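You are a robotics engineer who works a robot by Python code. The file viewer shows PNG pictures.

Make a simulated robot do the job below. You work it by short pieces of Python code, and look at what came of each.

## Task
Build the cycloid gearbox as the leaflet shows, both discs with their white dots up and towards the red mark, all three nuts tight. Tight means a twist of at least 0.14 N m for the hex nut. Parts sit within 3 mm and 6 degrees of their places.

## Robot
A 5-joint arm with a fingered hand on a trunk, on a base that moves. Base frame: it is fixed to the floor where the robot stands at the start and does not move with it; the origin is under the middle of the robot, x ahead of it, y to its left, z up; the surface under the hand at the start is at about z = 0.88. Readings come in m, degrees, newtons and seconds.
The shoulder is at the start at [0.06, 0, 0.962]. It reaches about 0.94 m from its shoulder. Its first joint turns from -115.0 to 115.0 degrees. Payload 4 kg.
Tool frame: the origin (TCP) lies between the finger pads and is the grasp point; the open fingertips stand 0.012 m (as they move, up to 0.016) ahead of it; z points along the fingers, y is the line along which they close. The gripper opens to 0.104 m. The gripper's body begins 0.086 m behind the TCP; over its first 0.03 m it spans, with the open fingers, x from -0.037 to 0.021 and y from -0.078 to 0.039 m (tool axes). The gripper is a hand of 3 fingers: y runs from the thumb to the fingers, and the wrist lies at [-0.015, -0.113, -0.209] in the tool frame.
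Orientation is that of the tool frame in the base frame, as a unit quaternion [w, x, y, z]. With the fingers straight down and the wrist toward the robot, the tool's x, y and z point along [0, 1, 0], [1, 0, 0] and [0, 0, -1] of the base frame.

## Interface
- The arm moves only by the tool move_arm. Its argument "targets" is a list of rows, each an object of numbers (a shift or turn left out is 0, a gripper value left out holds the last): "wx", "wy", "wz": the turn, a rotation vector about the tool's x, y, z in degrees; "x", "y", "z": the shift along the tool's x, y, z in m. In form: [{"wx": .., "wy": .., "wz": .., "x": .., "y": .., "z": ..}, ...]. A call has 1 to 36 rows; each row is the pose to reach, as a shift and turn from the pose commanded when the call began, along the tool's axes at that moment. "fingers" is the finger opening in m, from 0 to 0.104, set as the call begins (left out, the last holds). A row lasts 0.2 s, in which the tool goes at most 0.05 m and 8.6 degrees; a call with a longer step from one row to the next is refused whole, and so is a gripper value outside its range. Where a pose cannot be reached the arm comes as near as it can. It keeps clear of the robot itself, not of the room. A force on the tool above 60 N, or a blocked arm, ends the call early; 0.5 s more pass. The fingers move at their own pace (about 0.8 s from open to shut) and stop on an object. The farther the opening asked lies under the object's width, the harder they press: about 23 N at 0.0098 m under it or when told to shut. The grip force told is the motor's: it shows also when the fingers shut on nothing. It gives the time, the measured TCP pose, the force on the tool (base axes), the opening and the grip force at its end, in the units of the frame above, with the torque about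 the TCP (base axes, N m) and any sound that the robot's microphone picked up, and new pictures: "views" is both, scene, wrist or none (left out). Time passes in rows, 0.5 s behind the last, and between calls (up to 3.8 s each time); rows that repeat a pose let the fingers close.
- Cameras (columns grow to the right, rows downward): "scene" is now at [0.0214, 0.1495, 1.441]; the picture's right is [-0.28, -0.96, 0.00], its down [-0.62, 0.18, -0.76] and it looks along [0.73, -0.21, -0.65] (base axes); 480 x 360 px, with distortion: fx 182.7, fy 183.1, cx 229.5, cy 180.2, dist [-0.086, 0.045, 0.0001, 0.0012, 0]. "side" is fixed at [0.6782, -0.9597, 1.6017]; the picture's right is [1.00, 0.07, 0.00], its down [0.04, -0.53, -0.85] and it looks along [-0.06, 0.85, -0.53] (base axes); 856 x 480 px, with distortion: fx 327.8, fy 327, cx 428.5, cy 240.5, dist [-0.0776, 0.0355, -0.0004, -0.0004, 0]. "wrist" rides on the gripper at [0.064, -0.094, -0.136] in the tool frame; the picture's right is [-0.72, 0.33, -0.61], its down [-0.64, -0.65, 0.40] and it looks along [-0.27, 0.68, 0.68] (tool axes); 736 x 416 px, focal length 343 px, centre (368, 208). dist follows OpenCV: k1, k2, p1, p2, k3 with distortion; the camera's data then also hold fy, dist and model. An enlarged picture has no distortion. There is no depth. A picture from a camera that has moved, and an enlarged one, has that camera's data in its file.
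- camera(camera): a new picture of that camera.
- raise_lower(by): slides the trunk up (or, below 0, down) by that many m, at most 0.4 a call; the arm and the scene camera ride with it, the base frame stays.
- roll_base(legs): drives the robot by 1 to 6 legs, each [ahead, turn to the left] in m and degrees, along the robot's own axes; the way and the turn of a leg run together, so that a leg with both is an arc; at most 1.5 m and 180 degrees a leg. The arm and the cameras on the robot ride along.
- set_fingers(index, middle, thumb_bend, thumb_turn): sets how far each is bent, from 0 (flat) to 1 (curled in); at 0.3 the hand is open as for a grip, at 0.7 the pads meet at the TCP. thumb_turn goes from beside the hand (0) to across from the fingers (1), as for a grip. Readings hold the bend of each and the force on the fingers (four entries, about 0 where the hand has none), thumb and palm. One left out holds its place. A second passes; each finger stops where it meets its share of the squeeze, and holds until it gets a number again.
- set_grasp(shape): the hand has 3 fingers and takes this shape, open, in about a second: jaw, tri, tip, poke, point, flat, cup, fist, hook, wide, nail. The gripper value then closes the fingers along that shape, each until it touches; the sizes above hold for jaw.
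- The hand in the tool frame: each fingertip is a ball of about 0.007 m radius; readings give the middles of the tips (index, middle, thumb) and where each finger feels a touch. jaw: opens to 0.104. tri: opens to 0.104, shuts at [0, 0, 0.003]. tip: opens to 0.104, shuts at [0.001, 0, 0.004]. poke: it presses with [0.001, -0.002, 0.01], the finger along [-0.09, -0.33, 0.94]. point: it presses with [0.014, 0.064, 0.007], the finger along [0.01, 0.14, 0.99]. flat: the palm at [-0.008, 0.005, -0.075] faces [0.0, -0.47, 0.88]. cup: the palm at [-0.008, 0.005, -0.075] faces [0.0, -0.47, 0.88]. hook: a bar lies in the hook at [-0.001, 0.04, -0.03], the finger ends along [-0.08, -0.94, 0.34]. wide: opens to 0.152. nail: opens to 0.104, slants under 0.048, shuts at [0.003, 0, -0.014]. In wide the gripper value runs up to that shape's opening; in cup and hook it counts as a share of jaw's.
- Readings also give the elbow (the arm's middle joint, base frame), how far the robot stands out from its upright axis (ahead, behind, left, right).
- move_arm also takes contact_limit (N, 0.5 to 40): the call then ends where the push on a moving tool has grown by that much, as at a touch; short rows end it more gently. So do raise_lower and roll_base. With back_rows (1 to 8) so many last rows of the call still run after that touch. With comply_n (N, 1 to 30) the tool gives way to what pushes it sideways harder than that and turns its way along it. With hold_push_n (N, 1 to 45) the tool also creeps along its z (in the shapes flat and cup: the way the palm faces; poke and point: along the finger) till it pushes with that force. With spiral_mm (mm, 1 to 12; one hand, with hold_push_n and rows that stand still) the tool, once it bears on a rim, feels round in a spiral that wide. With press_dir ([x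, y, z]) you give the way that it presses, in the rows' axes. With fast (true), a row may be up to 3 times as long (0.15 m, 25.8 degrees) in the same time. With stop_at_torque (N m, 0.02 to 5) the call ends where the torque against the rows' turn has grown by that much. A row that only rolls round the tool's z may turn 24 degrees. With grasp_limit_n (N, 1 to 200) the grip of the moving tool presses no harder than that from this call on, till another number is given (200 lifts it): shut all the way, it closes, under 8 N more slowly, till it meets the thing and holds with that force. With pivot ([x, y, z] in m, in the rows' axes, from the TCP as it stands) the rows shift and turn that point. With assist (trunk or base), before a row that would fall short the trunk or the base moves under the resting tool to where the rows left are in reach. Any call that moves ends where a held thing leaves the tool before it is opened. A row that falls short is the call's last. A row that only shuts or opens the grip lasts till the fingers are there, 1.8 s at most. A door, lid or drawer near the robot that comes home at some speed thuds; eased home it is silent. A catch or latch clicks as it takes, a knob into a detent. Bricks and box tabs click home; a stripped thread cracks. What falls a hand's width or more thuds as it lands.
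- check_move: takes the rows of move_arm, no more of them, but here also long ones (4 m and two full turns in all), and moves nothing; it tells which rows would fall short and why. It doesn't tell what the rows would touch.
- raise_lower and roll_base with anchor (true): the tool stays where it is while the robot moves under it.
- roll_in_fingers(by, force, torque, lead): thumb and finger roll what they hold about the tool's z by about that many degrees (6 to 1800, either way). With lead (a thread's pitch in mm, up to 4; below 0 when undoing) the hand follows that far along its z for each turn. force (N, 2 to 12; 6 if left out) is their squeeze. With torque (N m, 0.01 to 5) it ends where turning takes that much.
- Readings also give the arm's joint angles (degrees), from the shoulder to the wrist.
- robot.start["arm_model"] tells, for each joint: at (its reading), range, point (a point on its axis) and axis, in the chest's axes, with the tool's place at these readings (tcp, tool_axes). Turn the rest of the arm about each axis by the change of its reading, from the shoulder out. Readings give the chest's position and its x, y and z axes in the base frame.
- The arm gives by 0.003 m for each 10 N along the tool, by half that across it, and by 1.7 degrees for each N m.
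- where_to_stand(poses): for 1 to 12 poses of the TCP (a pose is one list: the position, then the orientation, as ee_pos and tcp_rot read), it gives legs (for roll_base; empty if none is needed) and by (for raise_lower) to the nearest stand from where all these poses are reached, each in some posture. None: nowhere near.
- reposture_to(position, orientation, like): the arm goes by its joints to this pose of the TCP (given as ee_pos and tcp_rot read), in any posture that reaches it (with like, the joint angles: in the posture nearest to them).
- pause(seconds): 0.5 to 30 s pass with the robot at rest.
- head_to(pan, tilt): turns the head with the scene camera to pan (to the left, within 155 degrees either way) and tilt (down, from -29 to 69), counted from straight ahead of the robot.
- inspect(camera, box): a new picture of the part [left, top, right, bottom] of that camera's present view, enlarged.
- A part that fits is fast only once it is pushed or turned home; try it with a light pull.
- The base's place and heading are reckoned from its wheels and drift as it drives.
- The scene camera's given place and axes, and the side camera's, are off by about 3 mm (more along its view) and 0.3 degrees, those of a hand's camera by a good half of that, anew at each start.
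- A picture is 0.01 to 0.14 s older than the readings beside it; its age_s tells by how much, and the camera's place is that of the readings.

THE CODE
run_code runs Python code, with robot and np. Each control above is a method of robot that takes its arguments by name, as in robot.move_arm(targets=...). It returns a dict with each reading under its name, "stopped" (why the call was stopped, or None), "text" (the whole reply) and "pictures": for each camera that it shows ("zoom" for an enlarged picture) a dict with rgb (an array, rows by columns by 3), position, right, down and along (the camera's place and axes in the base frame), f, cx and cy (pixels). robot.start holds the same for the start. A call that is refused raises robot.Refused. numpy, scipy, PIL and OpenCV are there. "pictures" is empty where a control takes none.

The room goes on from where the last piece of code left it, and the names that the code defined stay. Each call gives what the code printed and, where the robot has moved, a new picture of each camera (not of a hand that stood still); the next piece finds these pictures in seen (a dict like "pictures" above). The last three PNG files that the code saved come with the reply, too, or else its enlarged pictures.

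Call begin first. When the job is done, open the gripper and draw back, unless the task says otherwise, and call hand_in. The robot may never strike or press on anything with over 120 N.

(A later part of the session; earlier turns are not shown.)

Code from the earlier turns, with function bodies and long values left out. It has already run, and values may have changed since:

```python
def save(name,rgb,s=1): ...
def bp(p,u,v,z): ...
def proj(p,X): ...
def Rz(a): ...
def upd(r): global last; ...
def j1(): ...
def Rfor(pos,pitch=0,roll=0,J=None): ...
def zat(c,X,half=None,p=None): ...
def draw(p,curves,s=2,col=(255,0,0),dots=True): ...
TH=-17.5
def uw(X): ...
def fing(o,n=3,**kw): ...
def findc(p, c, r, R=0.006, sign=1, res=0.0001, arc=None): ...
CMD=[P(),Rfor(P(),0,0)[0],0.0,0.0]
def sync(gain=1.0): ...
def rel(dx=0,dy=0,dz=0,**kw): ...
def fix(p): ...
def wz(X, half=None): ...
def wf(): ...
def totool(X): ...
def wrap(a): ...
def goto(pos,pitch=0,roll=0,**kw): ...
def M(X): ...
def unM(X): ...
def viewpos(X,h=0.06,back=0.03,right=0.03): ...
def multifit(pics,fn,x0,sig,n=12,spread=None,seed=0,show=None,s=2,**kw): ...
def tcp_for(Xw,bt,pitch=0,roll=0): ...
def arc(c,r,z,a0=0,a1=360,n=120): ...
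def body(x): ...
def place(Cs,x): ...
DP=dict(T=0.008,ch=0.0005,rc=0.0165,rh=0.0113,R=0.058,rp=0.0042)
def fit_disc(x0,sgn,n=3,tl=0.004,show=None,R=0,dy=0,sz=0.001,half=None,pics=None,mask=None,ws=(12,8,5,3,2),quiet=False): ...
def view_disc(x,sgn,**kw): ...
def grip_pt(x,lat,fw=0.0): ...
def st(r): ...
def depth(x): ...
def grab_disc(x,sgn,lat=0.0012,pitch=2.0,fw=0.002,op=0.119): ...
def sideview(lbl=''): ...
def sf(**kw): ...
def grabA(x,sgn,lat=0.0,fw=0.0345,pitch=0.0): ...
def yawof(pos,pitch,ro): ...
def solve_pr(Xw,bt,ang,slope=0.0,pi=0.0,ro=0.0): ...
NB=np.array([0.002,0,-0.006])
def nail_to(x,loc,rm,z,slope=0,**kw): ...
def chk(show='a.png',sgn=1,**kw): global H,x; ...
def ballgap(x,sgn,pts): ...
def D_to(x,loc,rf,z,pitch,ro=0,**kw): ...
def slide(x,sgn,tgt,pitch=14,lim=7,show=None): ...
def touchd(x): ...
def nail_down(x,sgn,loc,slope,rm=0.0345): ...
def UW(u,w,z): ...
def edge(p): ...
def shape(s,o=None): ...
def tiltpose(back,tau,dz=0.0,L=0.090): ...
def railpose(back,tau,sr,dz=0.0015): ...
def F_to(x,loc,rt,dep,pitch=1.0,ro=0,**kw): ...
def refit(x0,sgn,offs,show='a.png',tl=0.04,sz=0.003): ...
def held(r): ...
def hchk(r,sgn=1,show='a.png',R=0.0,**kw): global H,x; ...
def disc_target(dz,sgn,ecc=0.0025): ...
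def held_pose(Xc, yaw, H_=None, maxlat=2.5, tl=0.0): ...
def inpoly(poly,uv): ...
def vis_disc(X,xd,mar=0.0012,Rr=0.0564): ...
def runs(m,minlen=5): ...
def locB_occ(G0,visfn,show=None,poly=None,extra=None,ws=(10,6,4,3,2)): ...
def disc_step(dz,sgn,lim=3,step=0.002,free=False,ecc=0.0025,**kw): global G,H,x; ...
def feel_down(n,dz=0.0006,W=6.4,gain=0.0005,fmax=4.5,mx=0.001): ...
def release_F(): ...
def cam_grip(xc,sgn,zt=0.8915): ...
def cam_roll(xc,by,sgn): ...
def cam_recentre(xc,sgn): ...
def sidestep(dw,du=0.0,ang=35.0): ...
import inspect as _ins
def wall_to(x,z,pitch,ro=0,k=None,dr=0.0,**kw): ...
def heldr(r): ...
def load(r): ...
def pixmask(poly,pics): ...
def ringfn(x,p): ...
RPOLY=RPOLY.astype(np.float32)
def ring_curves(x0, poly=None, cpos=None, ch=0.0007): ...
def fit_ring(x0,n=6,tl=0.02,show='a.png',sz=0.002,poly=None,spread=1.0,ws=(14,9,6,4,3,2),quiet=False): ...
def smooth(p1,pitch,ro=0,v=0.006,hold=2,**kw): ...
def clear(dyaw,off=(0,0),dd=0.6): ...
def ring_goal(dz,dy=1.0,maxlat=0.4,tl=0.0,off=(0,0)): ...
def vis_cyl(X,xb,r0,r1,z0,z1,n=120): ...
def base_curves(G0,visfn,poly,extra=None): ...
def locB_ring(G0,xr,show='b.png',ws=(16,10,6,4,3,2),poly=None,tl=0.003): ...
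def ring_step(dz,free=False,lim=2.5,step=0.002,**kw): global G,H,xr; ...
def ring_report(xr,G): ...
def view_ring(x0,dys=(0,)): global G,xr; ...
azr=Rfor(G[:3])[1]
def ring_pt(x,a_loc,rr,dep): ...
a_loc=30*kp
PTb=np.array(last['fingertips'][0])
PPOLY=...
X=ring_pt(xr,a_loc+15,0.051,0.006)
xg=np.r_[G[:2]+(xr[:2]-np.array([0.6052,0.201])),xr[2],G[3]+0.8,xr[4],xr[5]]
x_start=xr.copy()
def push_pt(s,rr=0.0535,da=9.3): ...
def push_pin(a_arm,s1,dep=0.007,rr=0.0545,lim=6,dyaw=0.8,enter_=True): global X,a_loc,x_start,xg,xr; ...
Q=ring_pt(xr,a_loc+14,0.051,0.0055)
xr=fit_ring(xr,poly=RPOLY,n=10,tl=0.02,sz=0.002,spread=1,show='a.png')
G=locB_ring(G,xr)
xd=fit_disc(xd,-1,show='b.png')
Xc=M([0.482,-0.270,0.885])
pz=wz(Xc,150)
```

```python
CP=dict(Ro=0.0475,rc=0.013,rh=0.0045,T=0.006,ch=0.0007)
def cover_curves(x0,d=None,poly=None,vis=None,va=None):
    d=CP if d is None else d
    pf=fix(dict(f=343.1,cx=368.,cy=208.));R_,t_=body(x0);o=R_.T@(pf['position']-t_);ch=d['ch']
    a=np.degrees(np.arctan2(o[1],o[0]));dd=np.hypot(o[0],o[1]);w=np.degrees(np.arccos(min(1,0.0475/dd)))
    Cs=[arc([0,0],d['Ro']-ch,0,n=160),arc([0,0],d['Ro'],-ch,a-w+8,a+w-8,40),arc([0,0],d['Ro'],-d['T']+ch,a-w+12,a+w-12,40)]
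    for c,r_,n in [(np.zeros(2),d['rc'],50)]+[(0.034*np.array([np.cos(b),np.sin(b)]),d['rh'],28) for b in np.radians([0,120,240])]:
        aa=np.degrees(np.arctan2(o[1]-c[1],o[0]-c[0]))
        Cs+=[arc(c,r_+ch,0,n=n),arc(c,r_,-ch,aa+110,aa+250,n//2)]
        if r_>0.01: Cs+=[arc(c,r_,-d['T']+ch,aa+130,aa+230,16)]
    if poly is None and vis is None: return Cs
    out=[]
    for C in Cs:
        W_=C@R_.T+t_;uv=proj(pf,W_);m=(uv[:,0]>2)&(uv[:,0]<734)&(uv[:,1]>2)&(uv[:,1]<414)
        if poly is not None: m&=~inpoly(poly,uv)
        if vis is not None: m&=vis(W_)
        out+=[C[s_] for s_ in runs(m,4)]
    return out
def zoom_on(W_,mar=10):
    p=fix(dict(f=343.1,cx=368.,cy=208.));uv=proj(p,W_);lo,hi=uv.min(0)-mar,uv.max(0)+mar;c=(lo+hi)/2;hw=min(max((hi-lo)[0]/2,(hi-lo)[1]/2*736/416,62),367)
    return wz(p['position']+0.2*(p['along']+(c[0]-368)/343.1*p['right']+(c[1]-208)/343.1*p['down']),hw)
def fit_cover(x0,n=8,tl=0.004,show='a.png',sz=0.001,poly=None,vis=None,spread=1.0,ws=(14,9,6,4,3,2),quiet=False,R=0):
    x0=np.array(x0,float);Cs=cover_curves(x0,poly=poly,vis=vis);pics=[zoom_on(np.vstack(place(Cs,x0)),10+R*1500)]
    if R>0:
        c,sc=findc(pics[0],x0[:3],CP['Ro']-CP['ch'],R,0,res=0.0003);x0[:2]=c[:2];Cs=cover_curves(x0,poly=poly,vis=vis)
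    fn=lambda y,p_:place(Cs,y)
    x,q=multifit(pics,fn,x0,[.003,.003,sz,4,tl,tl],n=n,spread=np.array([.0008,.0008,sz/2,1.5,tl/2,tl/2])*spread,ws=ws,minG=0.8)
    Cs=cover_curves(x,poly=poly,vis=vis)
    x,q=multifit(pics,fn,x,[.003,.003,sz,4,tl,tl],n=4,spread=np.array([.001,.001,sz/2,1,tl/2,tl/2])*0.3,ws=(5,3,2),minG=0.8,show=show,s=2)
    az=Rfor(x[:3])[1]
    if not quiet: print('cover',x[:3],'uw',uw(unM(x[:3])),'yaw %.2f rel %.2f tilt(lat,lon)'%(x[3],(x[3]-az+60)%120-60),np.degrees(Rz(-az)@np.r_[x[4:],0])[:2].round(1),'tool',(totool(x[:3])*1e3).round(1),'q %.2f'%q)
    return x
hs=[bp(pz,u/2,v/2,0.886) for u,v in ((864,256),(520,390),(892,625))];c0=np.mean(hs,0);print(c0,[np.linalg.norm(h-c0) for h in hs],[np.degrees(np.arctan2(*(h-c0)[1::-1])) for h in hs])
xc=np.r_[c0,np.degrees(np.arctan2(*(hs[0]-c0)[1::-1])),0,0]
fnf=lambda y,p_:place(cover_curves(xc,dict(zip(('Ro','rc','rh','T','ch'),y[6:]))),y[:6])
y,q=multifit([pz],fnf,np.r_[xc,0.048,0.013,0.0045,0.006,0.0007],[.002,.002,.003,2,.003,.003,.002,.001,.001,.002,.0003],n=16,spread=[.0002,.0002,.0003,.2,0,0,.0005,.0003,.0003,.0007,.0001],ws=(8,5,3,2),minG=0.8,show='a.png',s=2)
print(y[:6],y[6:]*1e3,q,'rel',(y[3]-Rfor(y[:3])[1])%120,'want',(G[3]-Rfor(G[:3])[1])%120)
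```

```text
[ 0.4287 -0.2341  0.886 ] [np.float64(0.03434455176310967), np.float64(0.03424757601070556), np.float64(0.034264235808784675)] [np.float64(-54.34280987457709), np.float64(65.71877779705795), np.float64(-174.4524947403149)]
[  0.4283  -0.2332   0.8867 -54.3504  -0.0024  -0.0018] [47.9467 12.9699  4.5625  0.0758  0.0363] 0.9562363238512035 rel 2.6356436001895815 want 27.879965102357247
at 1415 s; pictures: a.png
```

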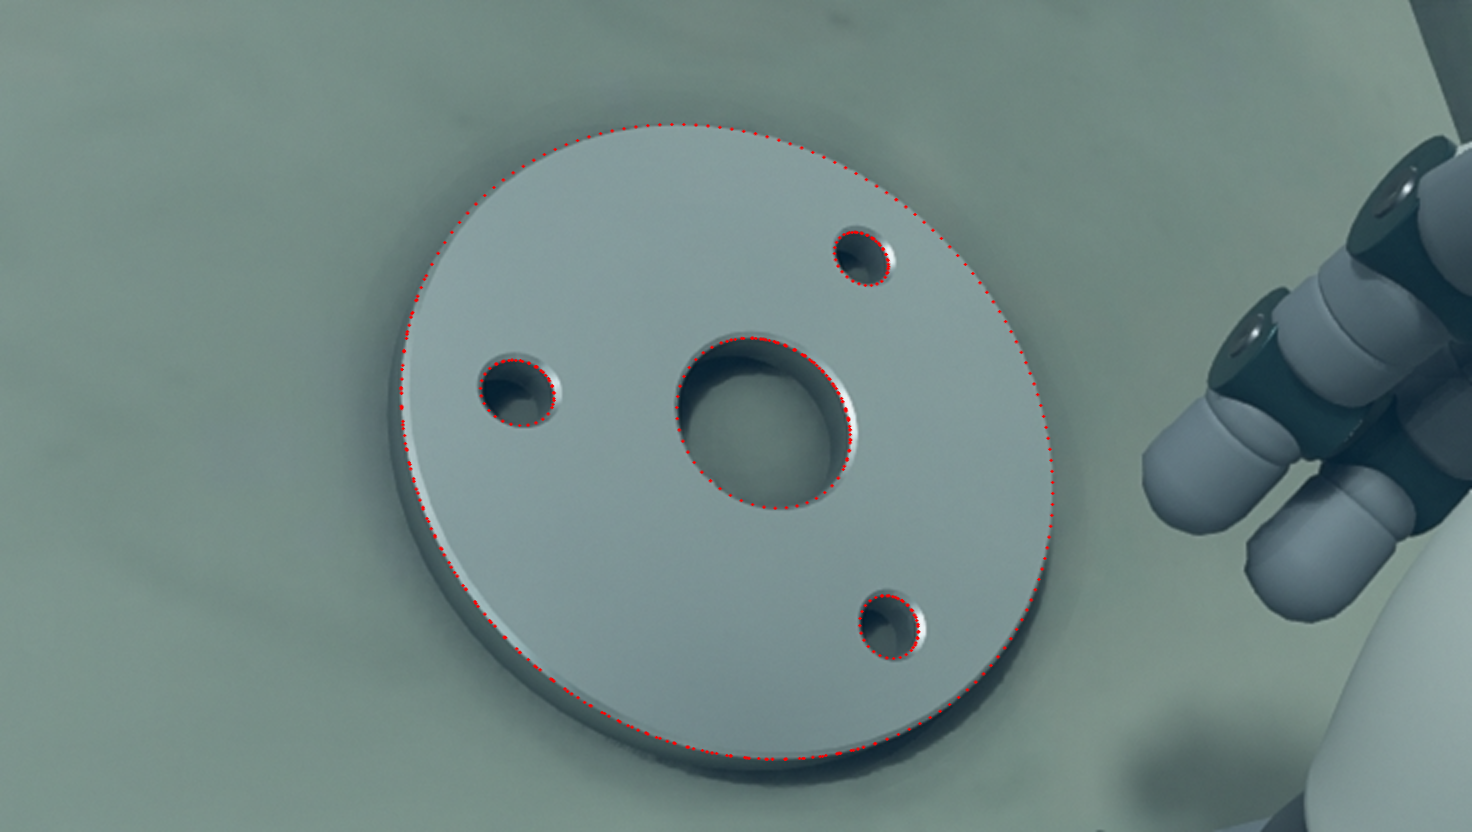

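```python
CP=dict(Ro=0.048,rc=0.013,rh=0.0046,T=0.006,ch=0.0006)
xc=fit_cover(np.r_[y[:2],y[2]+0.0005,y[3],0,0],n=6)
r=shape('nail',0.042);print(NB)
def cov_to(x,a,z,slope=0,rm=0.0305,**kw):
    # pinch along direction a (base yaw), at the near web
    X=np.array(x[:3])-Rz(a)@[rm,0,0];X[2]=z
    p,pi,ro=solve_pr(X,NB,a,slope);return goto(p,pi,ro,gain=0,**kw)
azc=Rfor(xc[:3])[1]
r=cov_to(xc,azc-11,0.915,step=0.01,astep=3,hold=3);sync(0.5)
pf=wf();save('b.png',draw(pf,place(cover_curves(xc),xc),2));save('c.png',sideview(),2)
```

```text
cover [ 0.4283 -0.2334  0.8874] uw [ 0.5391 -0.1161] yaw -54.37 rel 2.62 tilt(lat,lon) [ 0.  -0.1] tool [42.  41.7 71.7] q 0.90
nail [[0.0006, 0.0276, -0.014], [-0.0091, -0.0041, -0.0484], [0.0007, -0.0292, -0.0141]] [0.64, 0.93, 0.42, 1.0]
[ 0.002  0.    -0.006]
t 1420.1 pos [ 0.4161 -0.2035  0.9091] pitch/roll/az 0.9 13.8 -57.2 F [0.46, -0.04, 0.19] op 0.0415 gf 0.1
at 1420 s; pictures: scene, wrist, side, a.png, b.png, c.png
```

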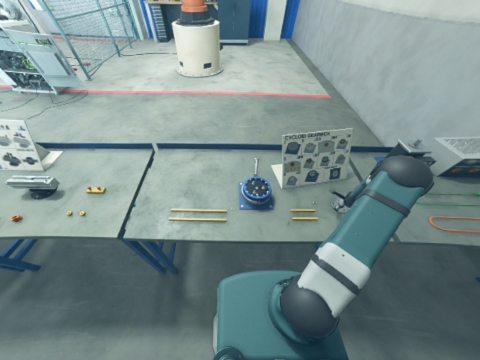

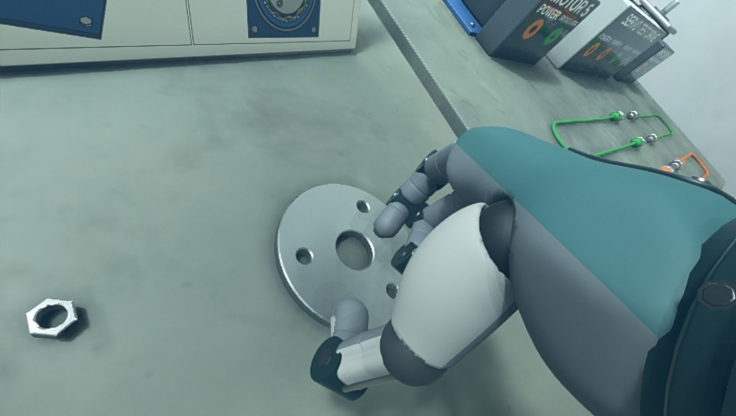

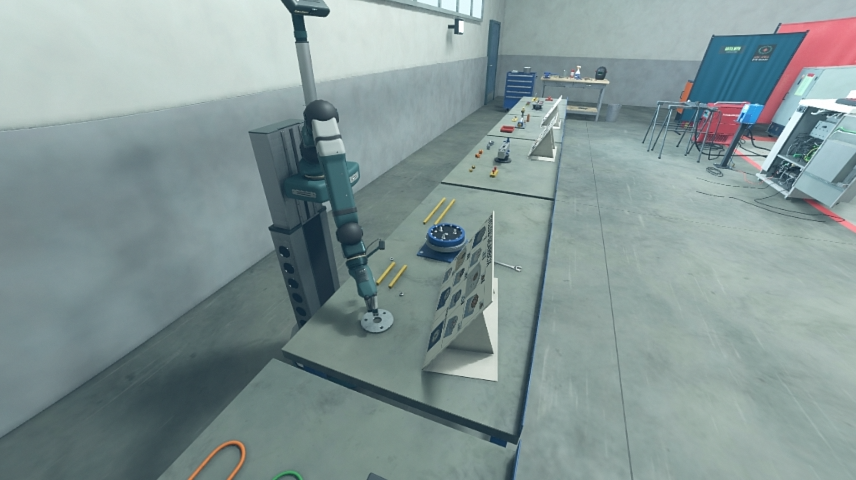

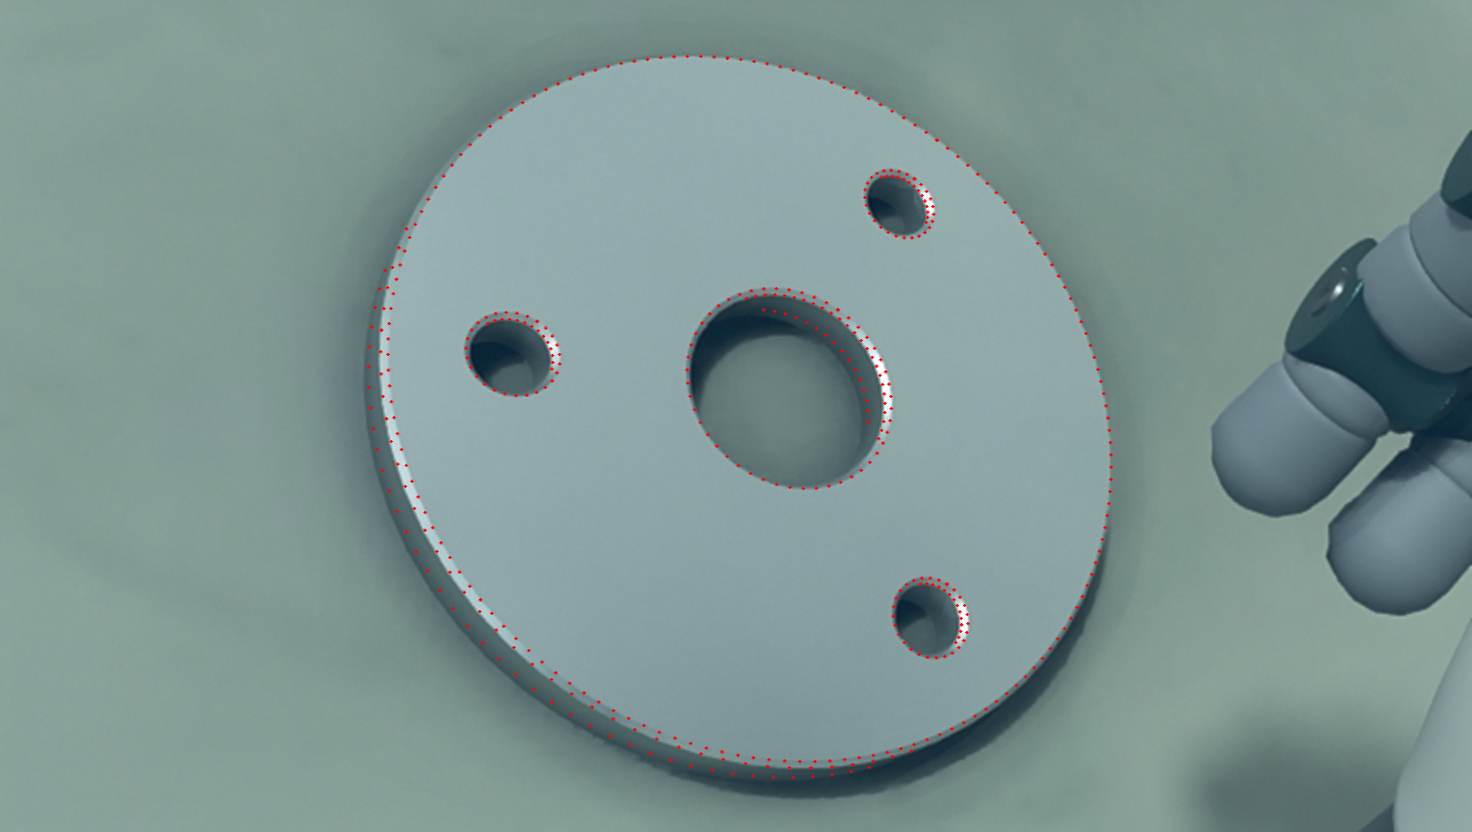

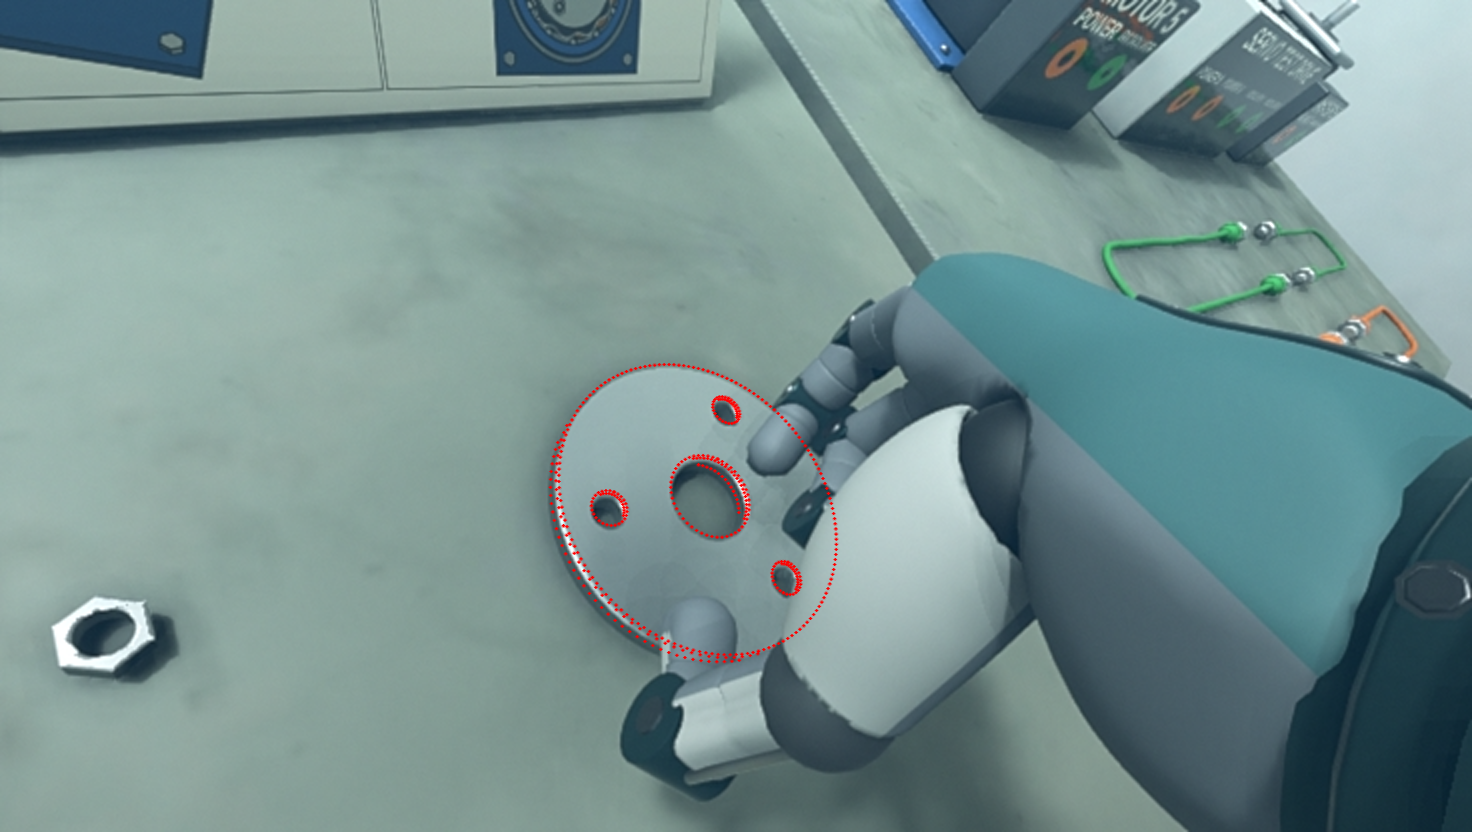

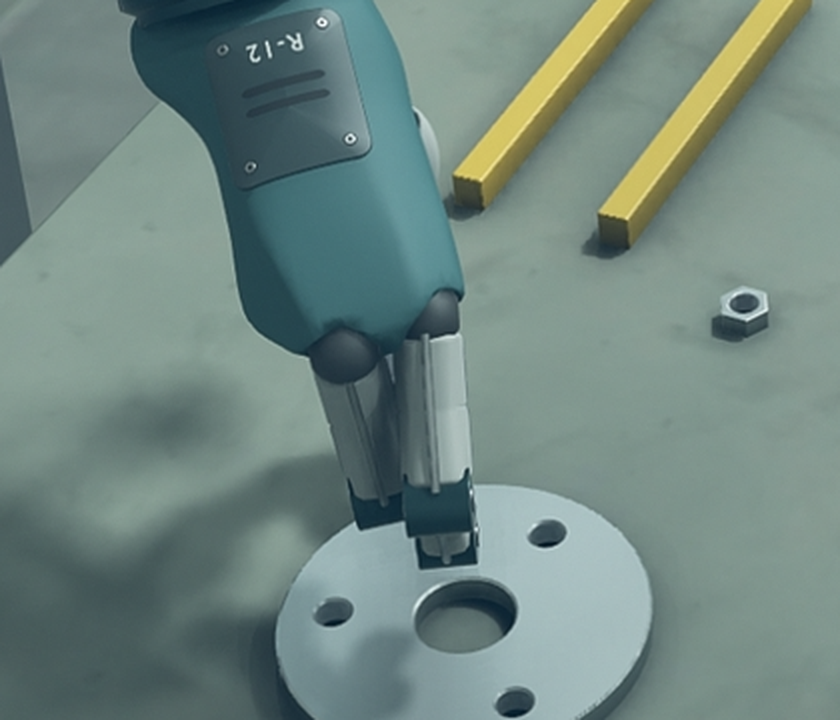

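```python
NPOLY=np.array([[470,122],[736,150],[736,416],[305,416],[305,350],[328,330],[328,296],[372,296],[378,322],[392,285],[388,255],[400,243],[372,240],[370,215],[415,160]],np.float32)
xc=fit_cover(xc,poly=NPOLY,n=6)
r=cov_to(xc,azc-11,0.894,step=0.004,hold=2,quiet=True,rm=0.031)
xc=fit_cover(xc,poly=NPOLY,n=6)
r=cov_to(xc,azc-11,0.876,step=0.0012,contact_limit=3,rm=0.031);r=upd(robot.pause(seconds=0.5));st(r)
xc=fit_cover(xc,poly=NPOLY,n=6);print(depth(xc),touchd(xc));save('c.png',sideview(),2)
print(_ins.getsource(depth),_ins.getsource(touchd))
```

```text
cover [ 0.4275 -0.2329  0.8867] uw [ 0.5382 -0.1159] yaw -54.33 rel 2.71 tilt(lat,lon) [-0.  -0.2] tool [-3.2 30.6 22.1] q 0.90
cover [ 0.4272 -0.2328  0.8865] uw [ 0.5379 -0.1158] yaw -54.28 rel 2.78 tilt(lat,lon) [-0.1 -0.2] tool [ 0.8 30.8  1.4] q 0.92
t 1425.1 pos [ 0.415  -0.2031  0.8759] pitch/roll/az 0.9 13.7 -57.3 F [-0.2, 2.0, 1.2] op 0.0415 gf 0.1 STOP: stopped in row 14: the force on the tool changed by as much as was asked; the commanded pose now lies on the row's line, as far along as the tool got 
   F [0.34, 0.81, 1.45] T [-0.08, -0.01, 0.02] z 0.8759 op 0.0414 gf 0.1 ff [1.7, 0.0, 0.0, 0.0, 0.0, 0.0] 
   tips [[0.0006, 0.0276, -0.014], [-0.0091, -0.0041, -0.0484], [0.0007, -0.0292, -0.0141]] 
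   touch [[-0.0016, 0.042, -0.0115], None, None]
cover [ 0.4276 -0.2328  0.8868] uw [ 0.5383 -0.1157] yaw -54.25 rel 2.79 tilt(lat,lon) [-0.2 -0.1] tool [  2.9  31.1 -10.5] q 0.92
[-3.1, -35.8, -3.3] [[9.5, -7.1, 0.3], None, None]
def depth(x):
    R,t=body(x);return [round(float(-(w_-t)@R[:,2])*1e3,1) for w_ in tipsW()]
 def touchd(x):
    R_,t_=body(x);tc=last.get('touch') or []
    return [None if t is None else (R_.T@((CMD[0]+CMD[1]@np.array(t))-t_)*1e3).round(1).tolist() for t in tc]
at 1426 s; pictures: scene, wrist, side, a.png, c.png
```

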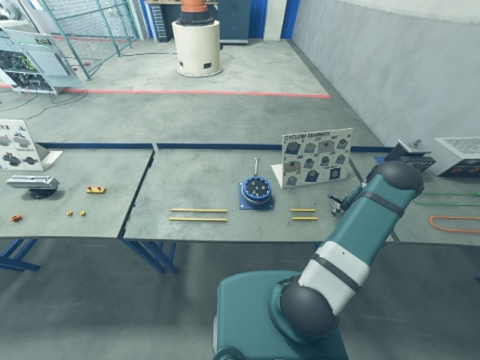

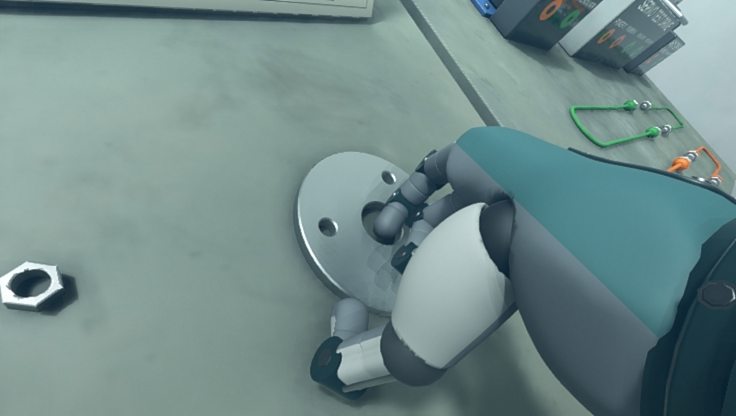

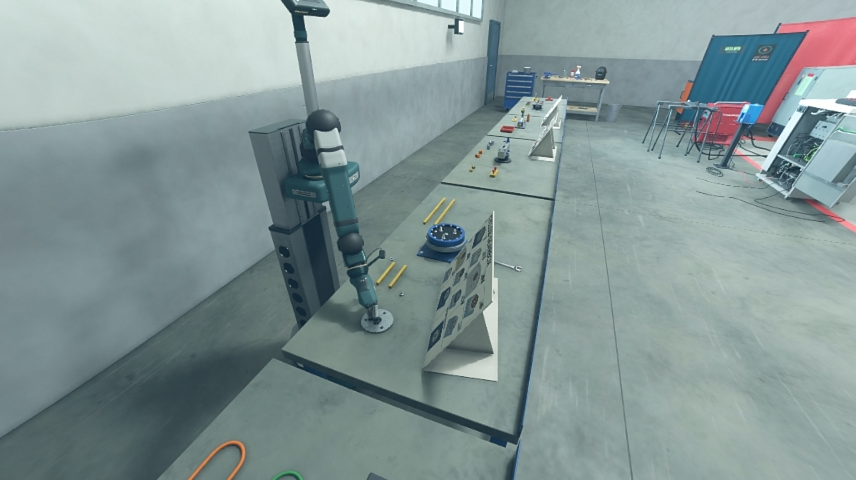

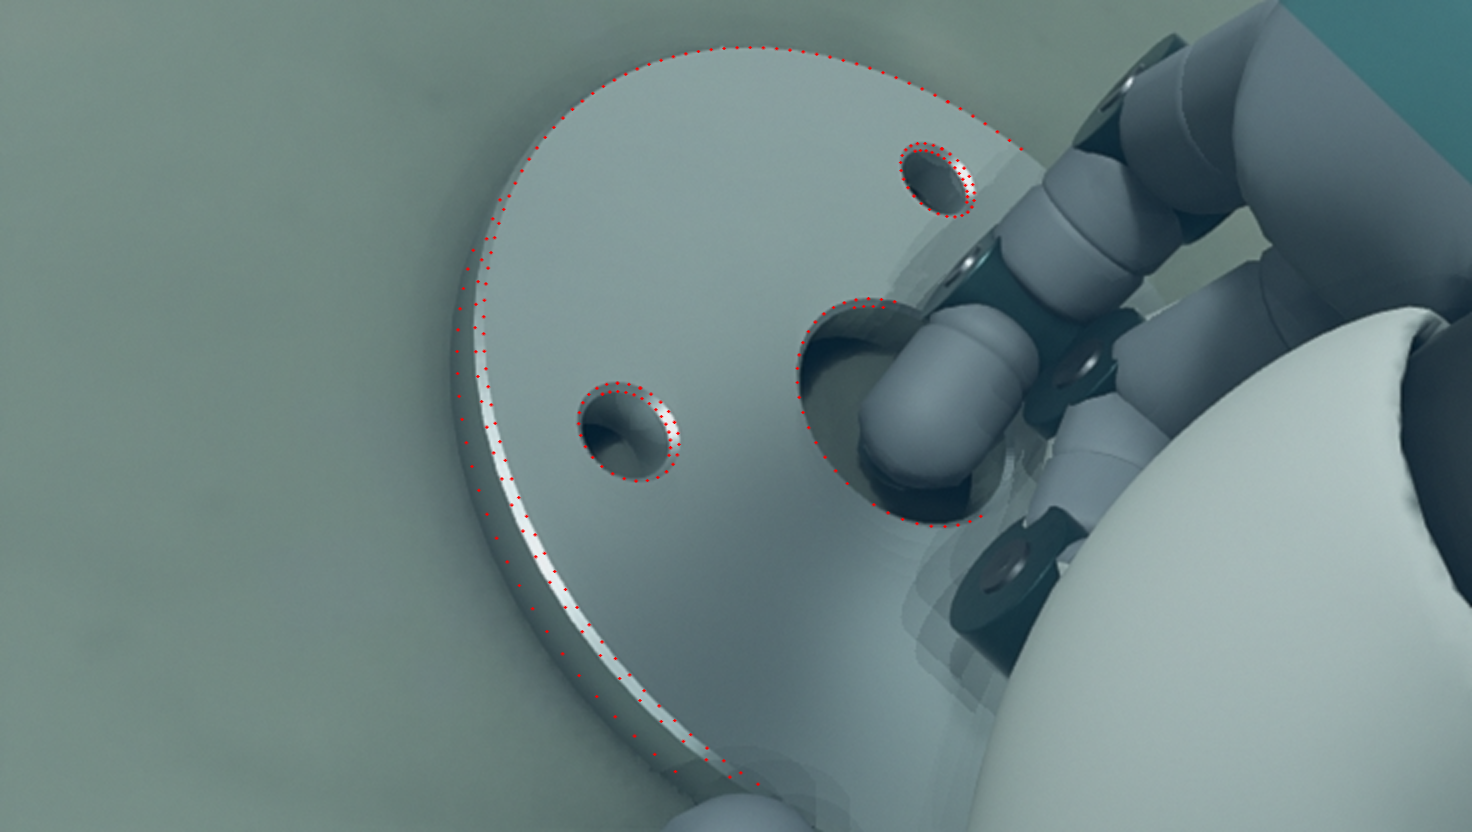

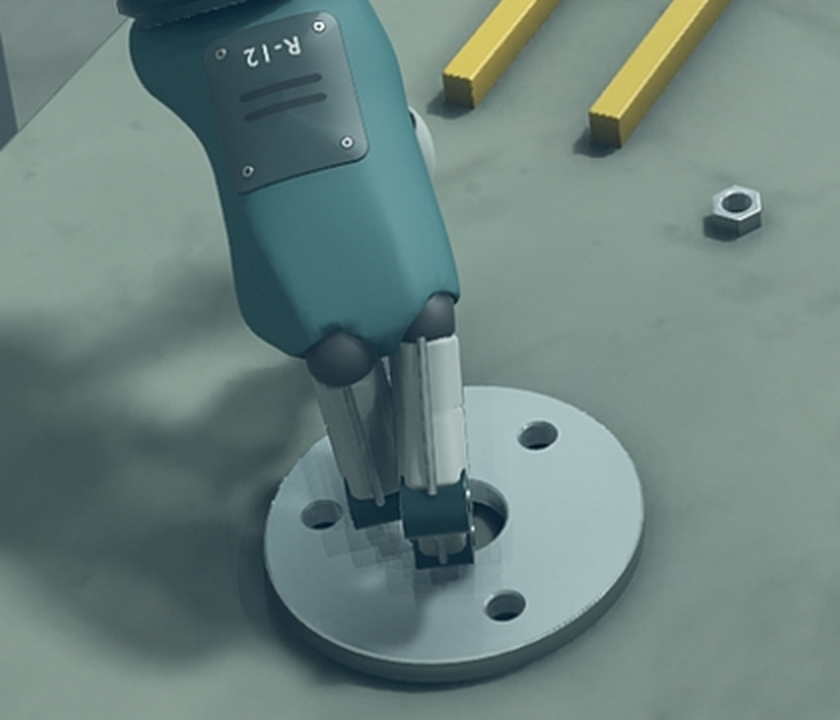

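```python
Rt=CMD[1].copy();ex=np.r_[Rt[:2,0],0];ex/=np.linalg.norm(ex);ey=np.r_[Rt[:2,1],0];ey/=np.linalg.norm(ey)
r=goto(CMD[0]+0.0018*ex-0.0017*ey+[0,0,0.0003],CMD[2],CMD[3],step=0.001,hold=2,gain=0,quiet=True);st(r)
r=goto(CMD[0]+[0,0,-0.004],CMD[2],CMD[3],step=0.0008,contact_limit=2.5,gain=0);r=upd(robot.pause(seconds=0.5));st(r)
xc=fit_cover(xc,poly=NPOLY,n=6);print(depth(xc),touchd(xc))
```

```text
F [0.02, 0.08, 0.27] T [0.01, -0.02, -0.02] z 0.8755 op 0.0431 gf 0.0 ff [0.2, 0.1, 0.1, 0.0, 0.1, 0.0] 
   tips [[0.0016, 0.0283, -0.0137], [-0.0091, -0.0041, -0.0484], [0.0007, -0.0292, -0.0141]] 
   touch None
t 1428.0 pos [ 0.4156 -0.2018  0.8752] pitch/roll/az 1.0 13.7 -57.2 F [0.1, 0.0, 1.3] op 0.0415 gf 0.0 STOP: stopped in row 4: the force on the tool changed by as much as was asked; the commanded pose now lies on the row's line, as far along as the tool got 
   F [0.22, -0.06, 0.83] T [-0.02, 0.01, -0.03] z 0.8761 op 0.0421 gf 0.0 ff [0.0, 0.0, 0.1, 0.0, 0.0, 0.1] 
   tips [[0.0003, 0.0275, -0.0158], [-0.0091, -0.0041, -0.0484], [0.0007, -0.0292, -0.0141]] 
   touch None
cover [ 0.4276 -0.2328  0.8863] uw [ 0.5382 -0.1157] yaw -54.09 rel 2.94 tilt(lat,lon) [-0.3 -0.1] tool [  1.1  32.7 -11. ] q 0.92
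[-4.6, -35.6, -3.2] []
at 1429 s; pictures: scene, wrist, side, a.png
```

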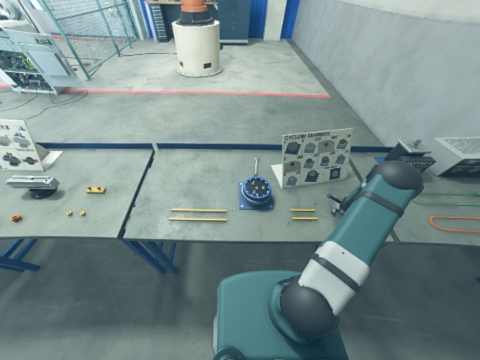

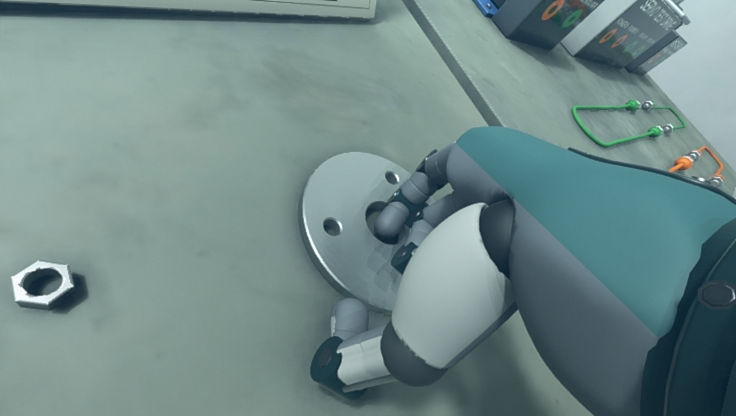

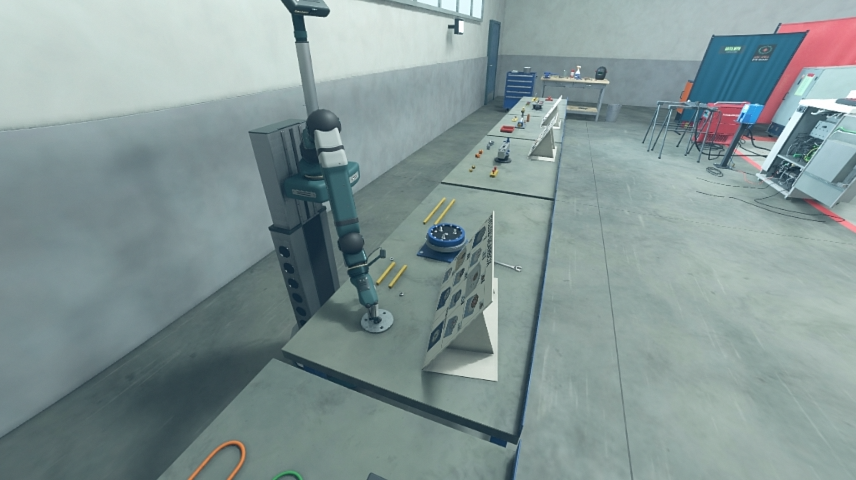

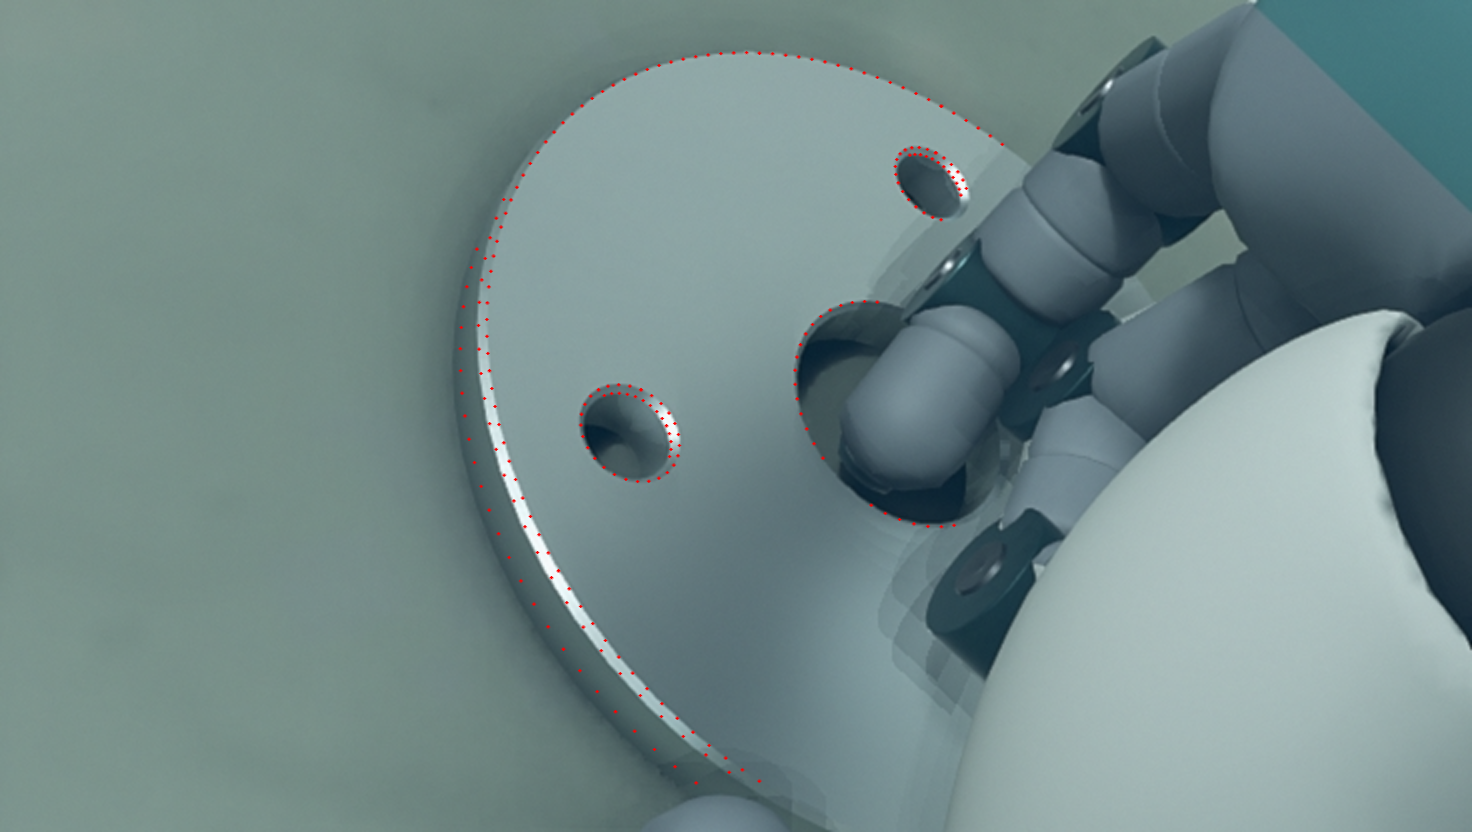

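```python
r=fing(0.0,8,grasp_limit_n=5,hold_push_n=2.5);sync();st(r)
r=fing(0.0,4,grasp_limit_n=10);st(r)
xc=fit_cover(xc,poly=NPOLY,n=8,tl=0.01);print(depth(xc),touchd(xc),CMD[0],CMD[2:])
```

```text
F [-0.87, -0.63, 2.78] T [0.0, -0.01, -0.01] z 0.8759 op 0.0298 gf 4.9 ff [6.0, 0.0, 0.0, 0.0, 6.2, 0.1] 
   tips [[0.0023, 0.0228, -0.0142], [-0.0091, -0.0031, -0.0569], [0.0018, -0.0229, -0.0149]] 
   touch [[0.0019, 0.0168, -0.0111], None, [-0.0007, -0.0171, -0.0093]]
   F [-0.29, -0.03, 2.62] T [0.04, -0.03, 0.03] z 0.8759 op 0.0298 gf 10.1 ff [9.7, 0.1, 0.0, 0.1, 9.5, 0.0] 
   tips [[0.0023, 0.0228, -0.0142], [-0.0089, -0.001, -0.059], [0.0018, -0.0229, -0.0149]] 
   touch [[0.0007, 0.0165, -0.0106], None, [-0.0021, -0.0174, -0.0075]]
cover [ 0.4268 -0.2313  0.8872] uw [ 0.5371 -0.1144] yaw -54.51 rel 2.50 tilt(lat,lon) [ 0.  -0.4] tool [  1.1  32.  -11.2] q 0.92
[-3.2, -46.0, -4.0] [[-15.1, 3.4, -0.6], None, [-48.6, 9.2, -3.9]] [ 0.4155 -0.2014  0.8759] [np.float64(0.9409926917248441), np.float64(13.978238082565166)]
at 1432 s; pictures: scene, wrist, side, a.png
```

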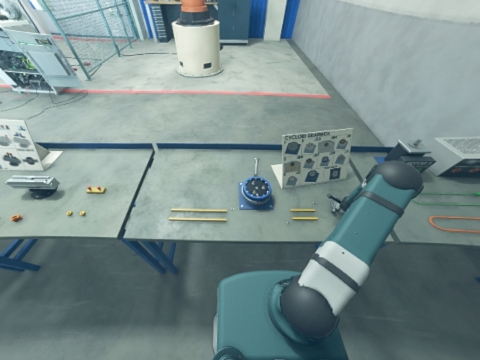

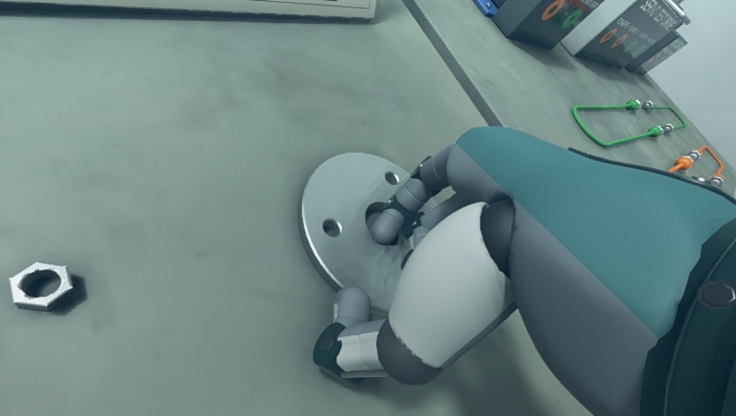

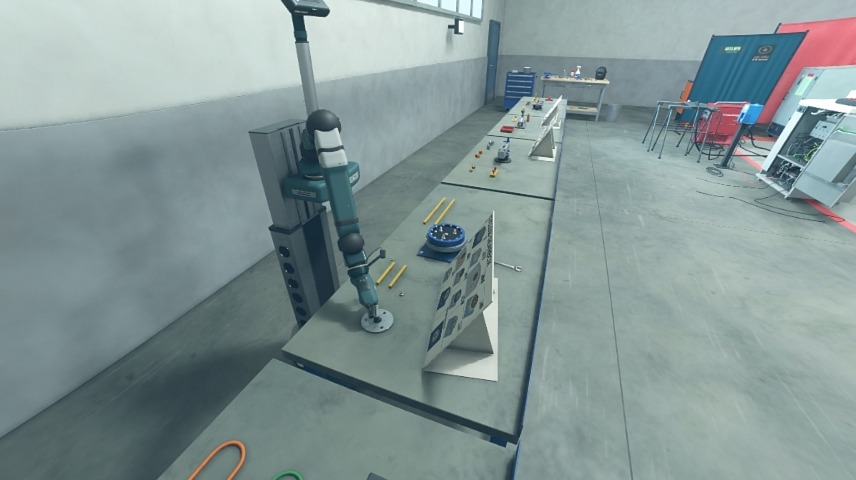

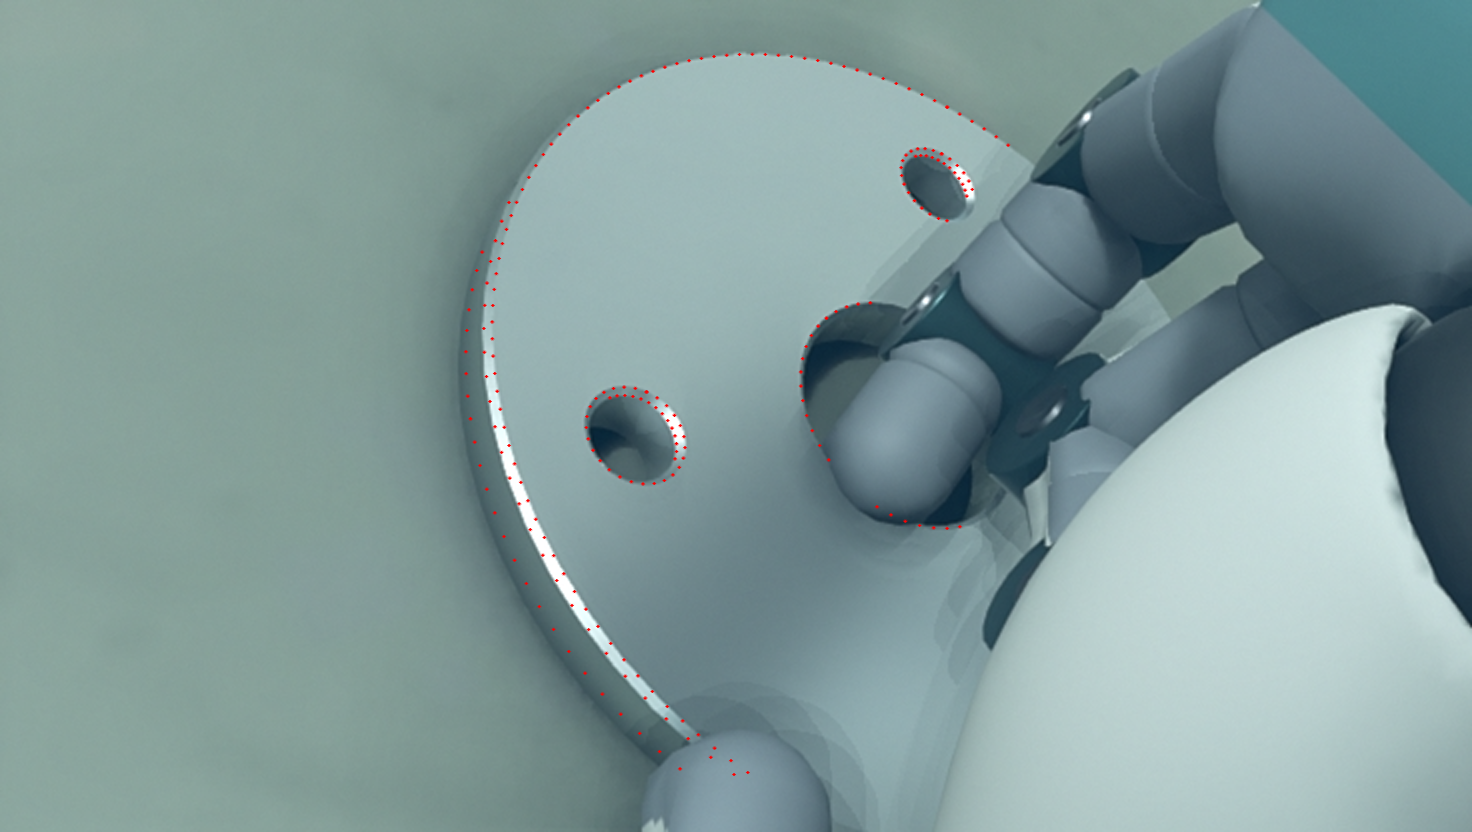

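```python
def cov_turn(da,dzz=0.0007,n=4):
    global xc
    a0=yawof(CMD[0],CMD[2],CMD[3])[0];N0=CMD[0]+CMD[1]@NB;c=xc[:3].copy();y0=xc[3]
    for k in range(1,n+1):
        d=da*k/n;X=c+Rz(d)@(N0-c);X[2]=N0[2]+dzz;p,pi,ro=solve_pr(X,NB,a0+d,0)
        r=goto(p,pi,ro,step=0.002,astep=1.2,gain=0,hold=2,quiet=True,contact_limit=8);load(r)
        if r['stopped']: break
    xc=fit_cover(np.r_[c,y0+d*0.9,0,0],poly=NPOLY,n=24,tl=0.04,sz=0.002,spread=1.5);print(depth(xc),touchd(xc),CMD[2:]);return r
r=cov_turn(12,n=2)
```

```text
pitch 0.0 z 0.8772 F [-0.07 -0.64 -0.14] T [ 0.044 -0.005 -0.04 ] op 0.0292 gf 9.7 ff [8.5, 0.1, 0.0, 0.0, 8.7, 0.1]  
     tips [[0.0021, 0.0209, -0.0142], [-0.0081, -0.0033, -0.0589], [0.0035, -0.0224, -0.0147]] touch [[0.0012, 0.0167, -0.0091], None, [-0.0012, -0.0178, -0.0074]]
pitch 0.0 z 0.8769 F [-0.18  0.04  0.2 ] T [-0.005 -0.044 -0.01 ] op 0.0292 gf 10.0 ff [9.4, 0.0, 0.0, 0.1, 9.2, 0.1]  
     tips [[0.0021, 0.0209, -0.0142], [-0.0081, -0.0033, -0.0589], [0.0035, -0.0224, -0.0147]] touch [[0.0018, 0.0175, -0.0095], None, [0.0002, -0.018, -0.0075]]
cover [ 0.4267 -0.2309  0.887 ] uw [ 0.5369 -0.1141] yaw -43.30 rel 13.71 tilt(lat,lon) [ 0.3 -0.3] tool [  0.4  31.5 -10.1] q 0.92
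[-4.1, -49.1, -4.8] [[-13.4, 4.5, -0.6], None, [-48.3, 10.9, -2.3]] [np.float64(0.003954064880014652), np.float64(-0.9709435385672247)]
at 1437 s; pictures: scene, wrist, side, a.png
```

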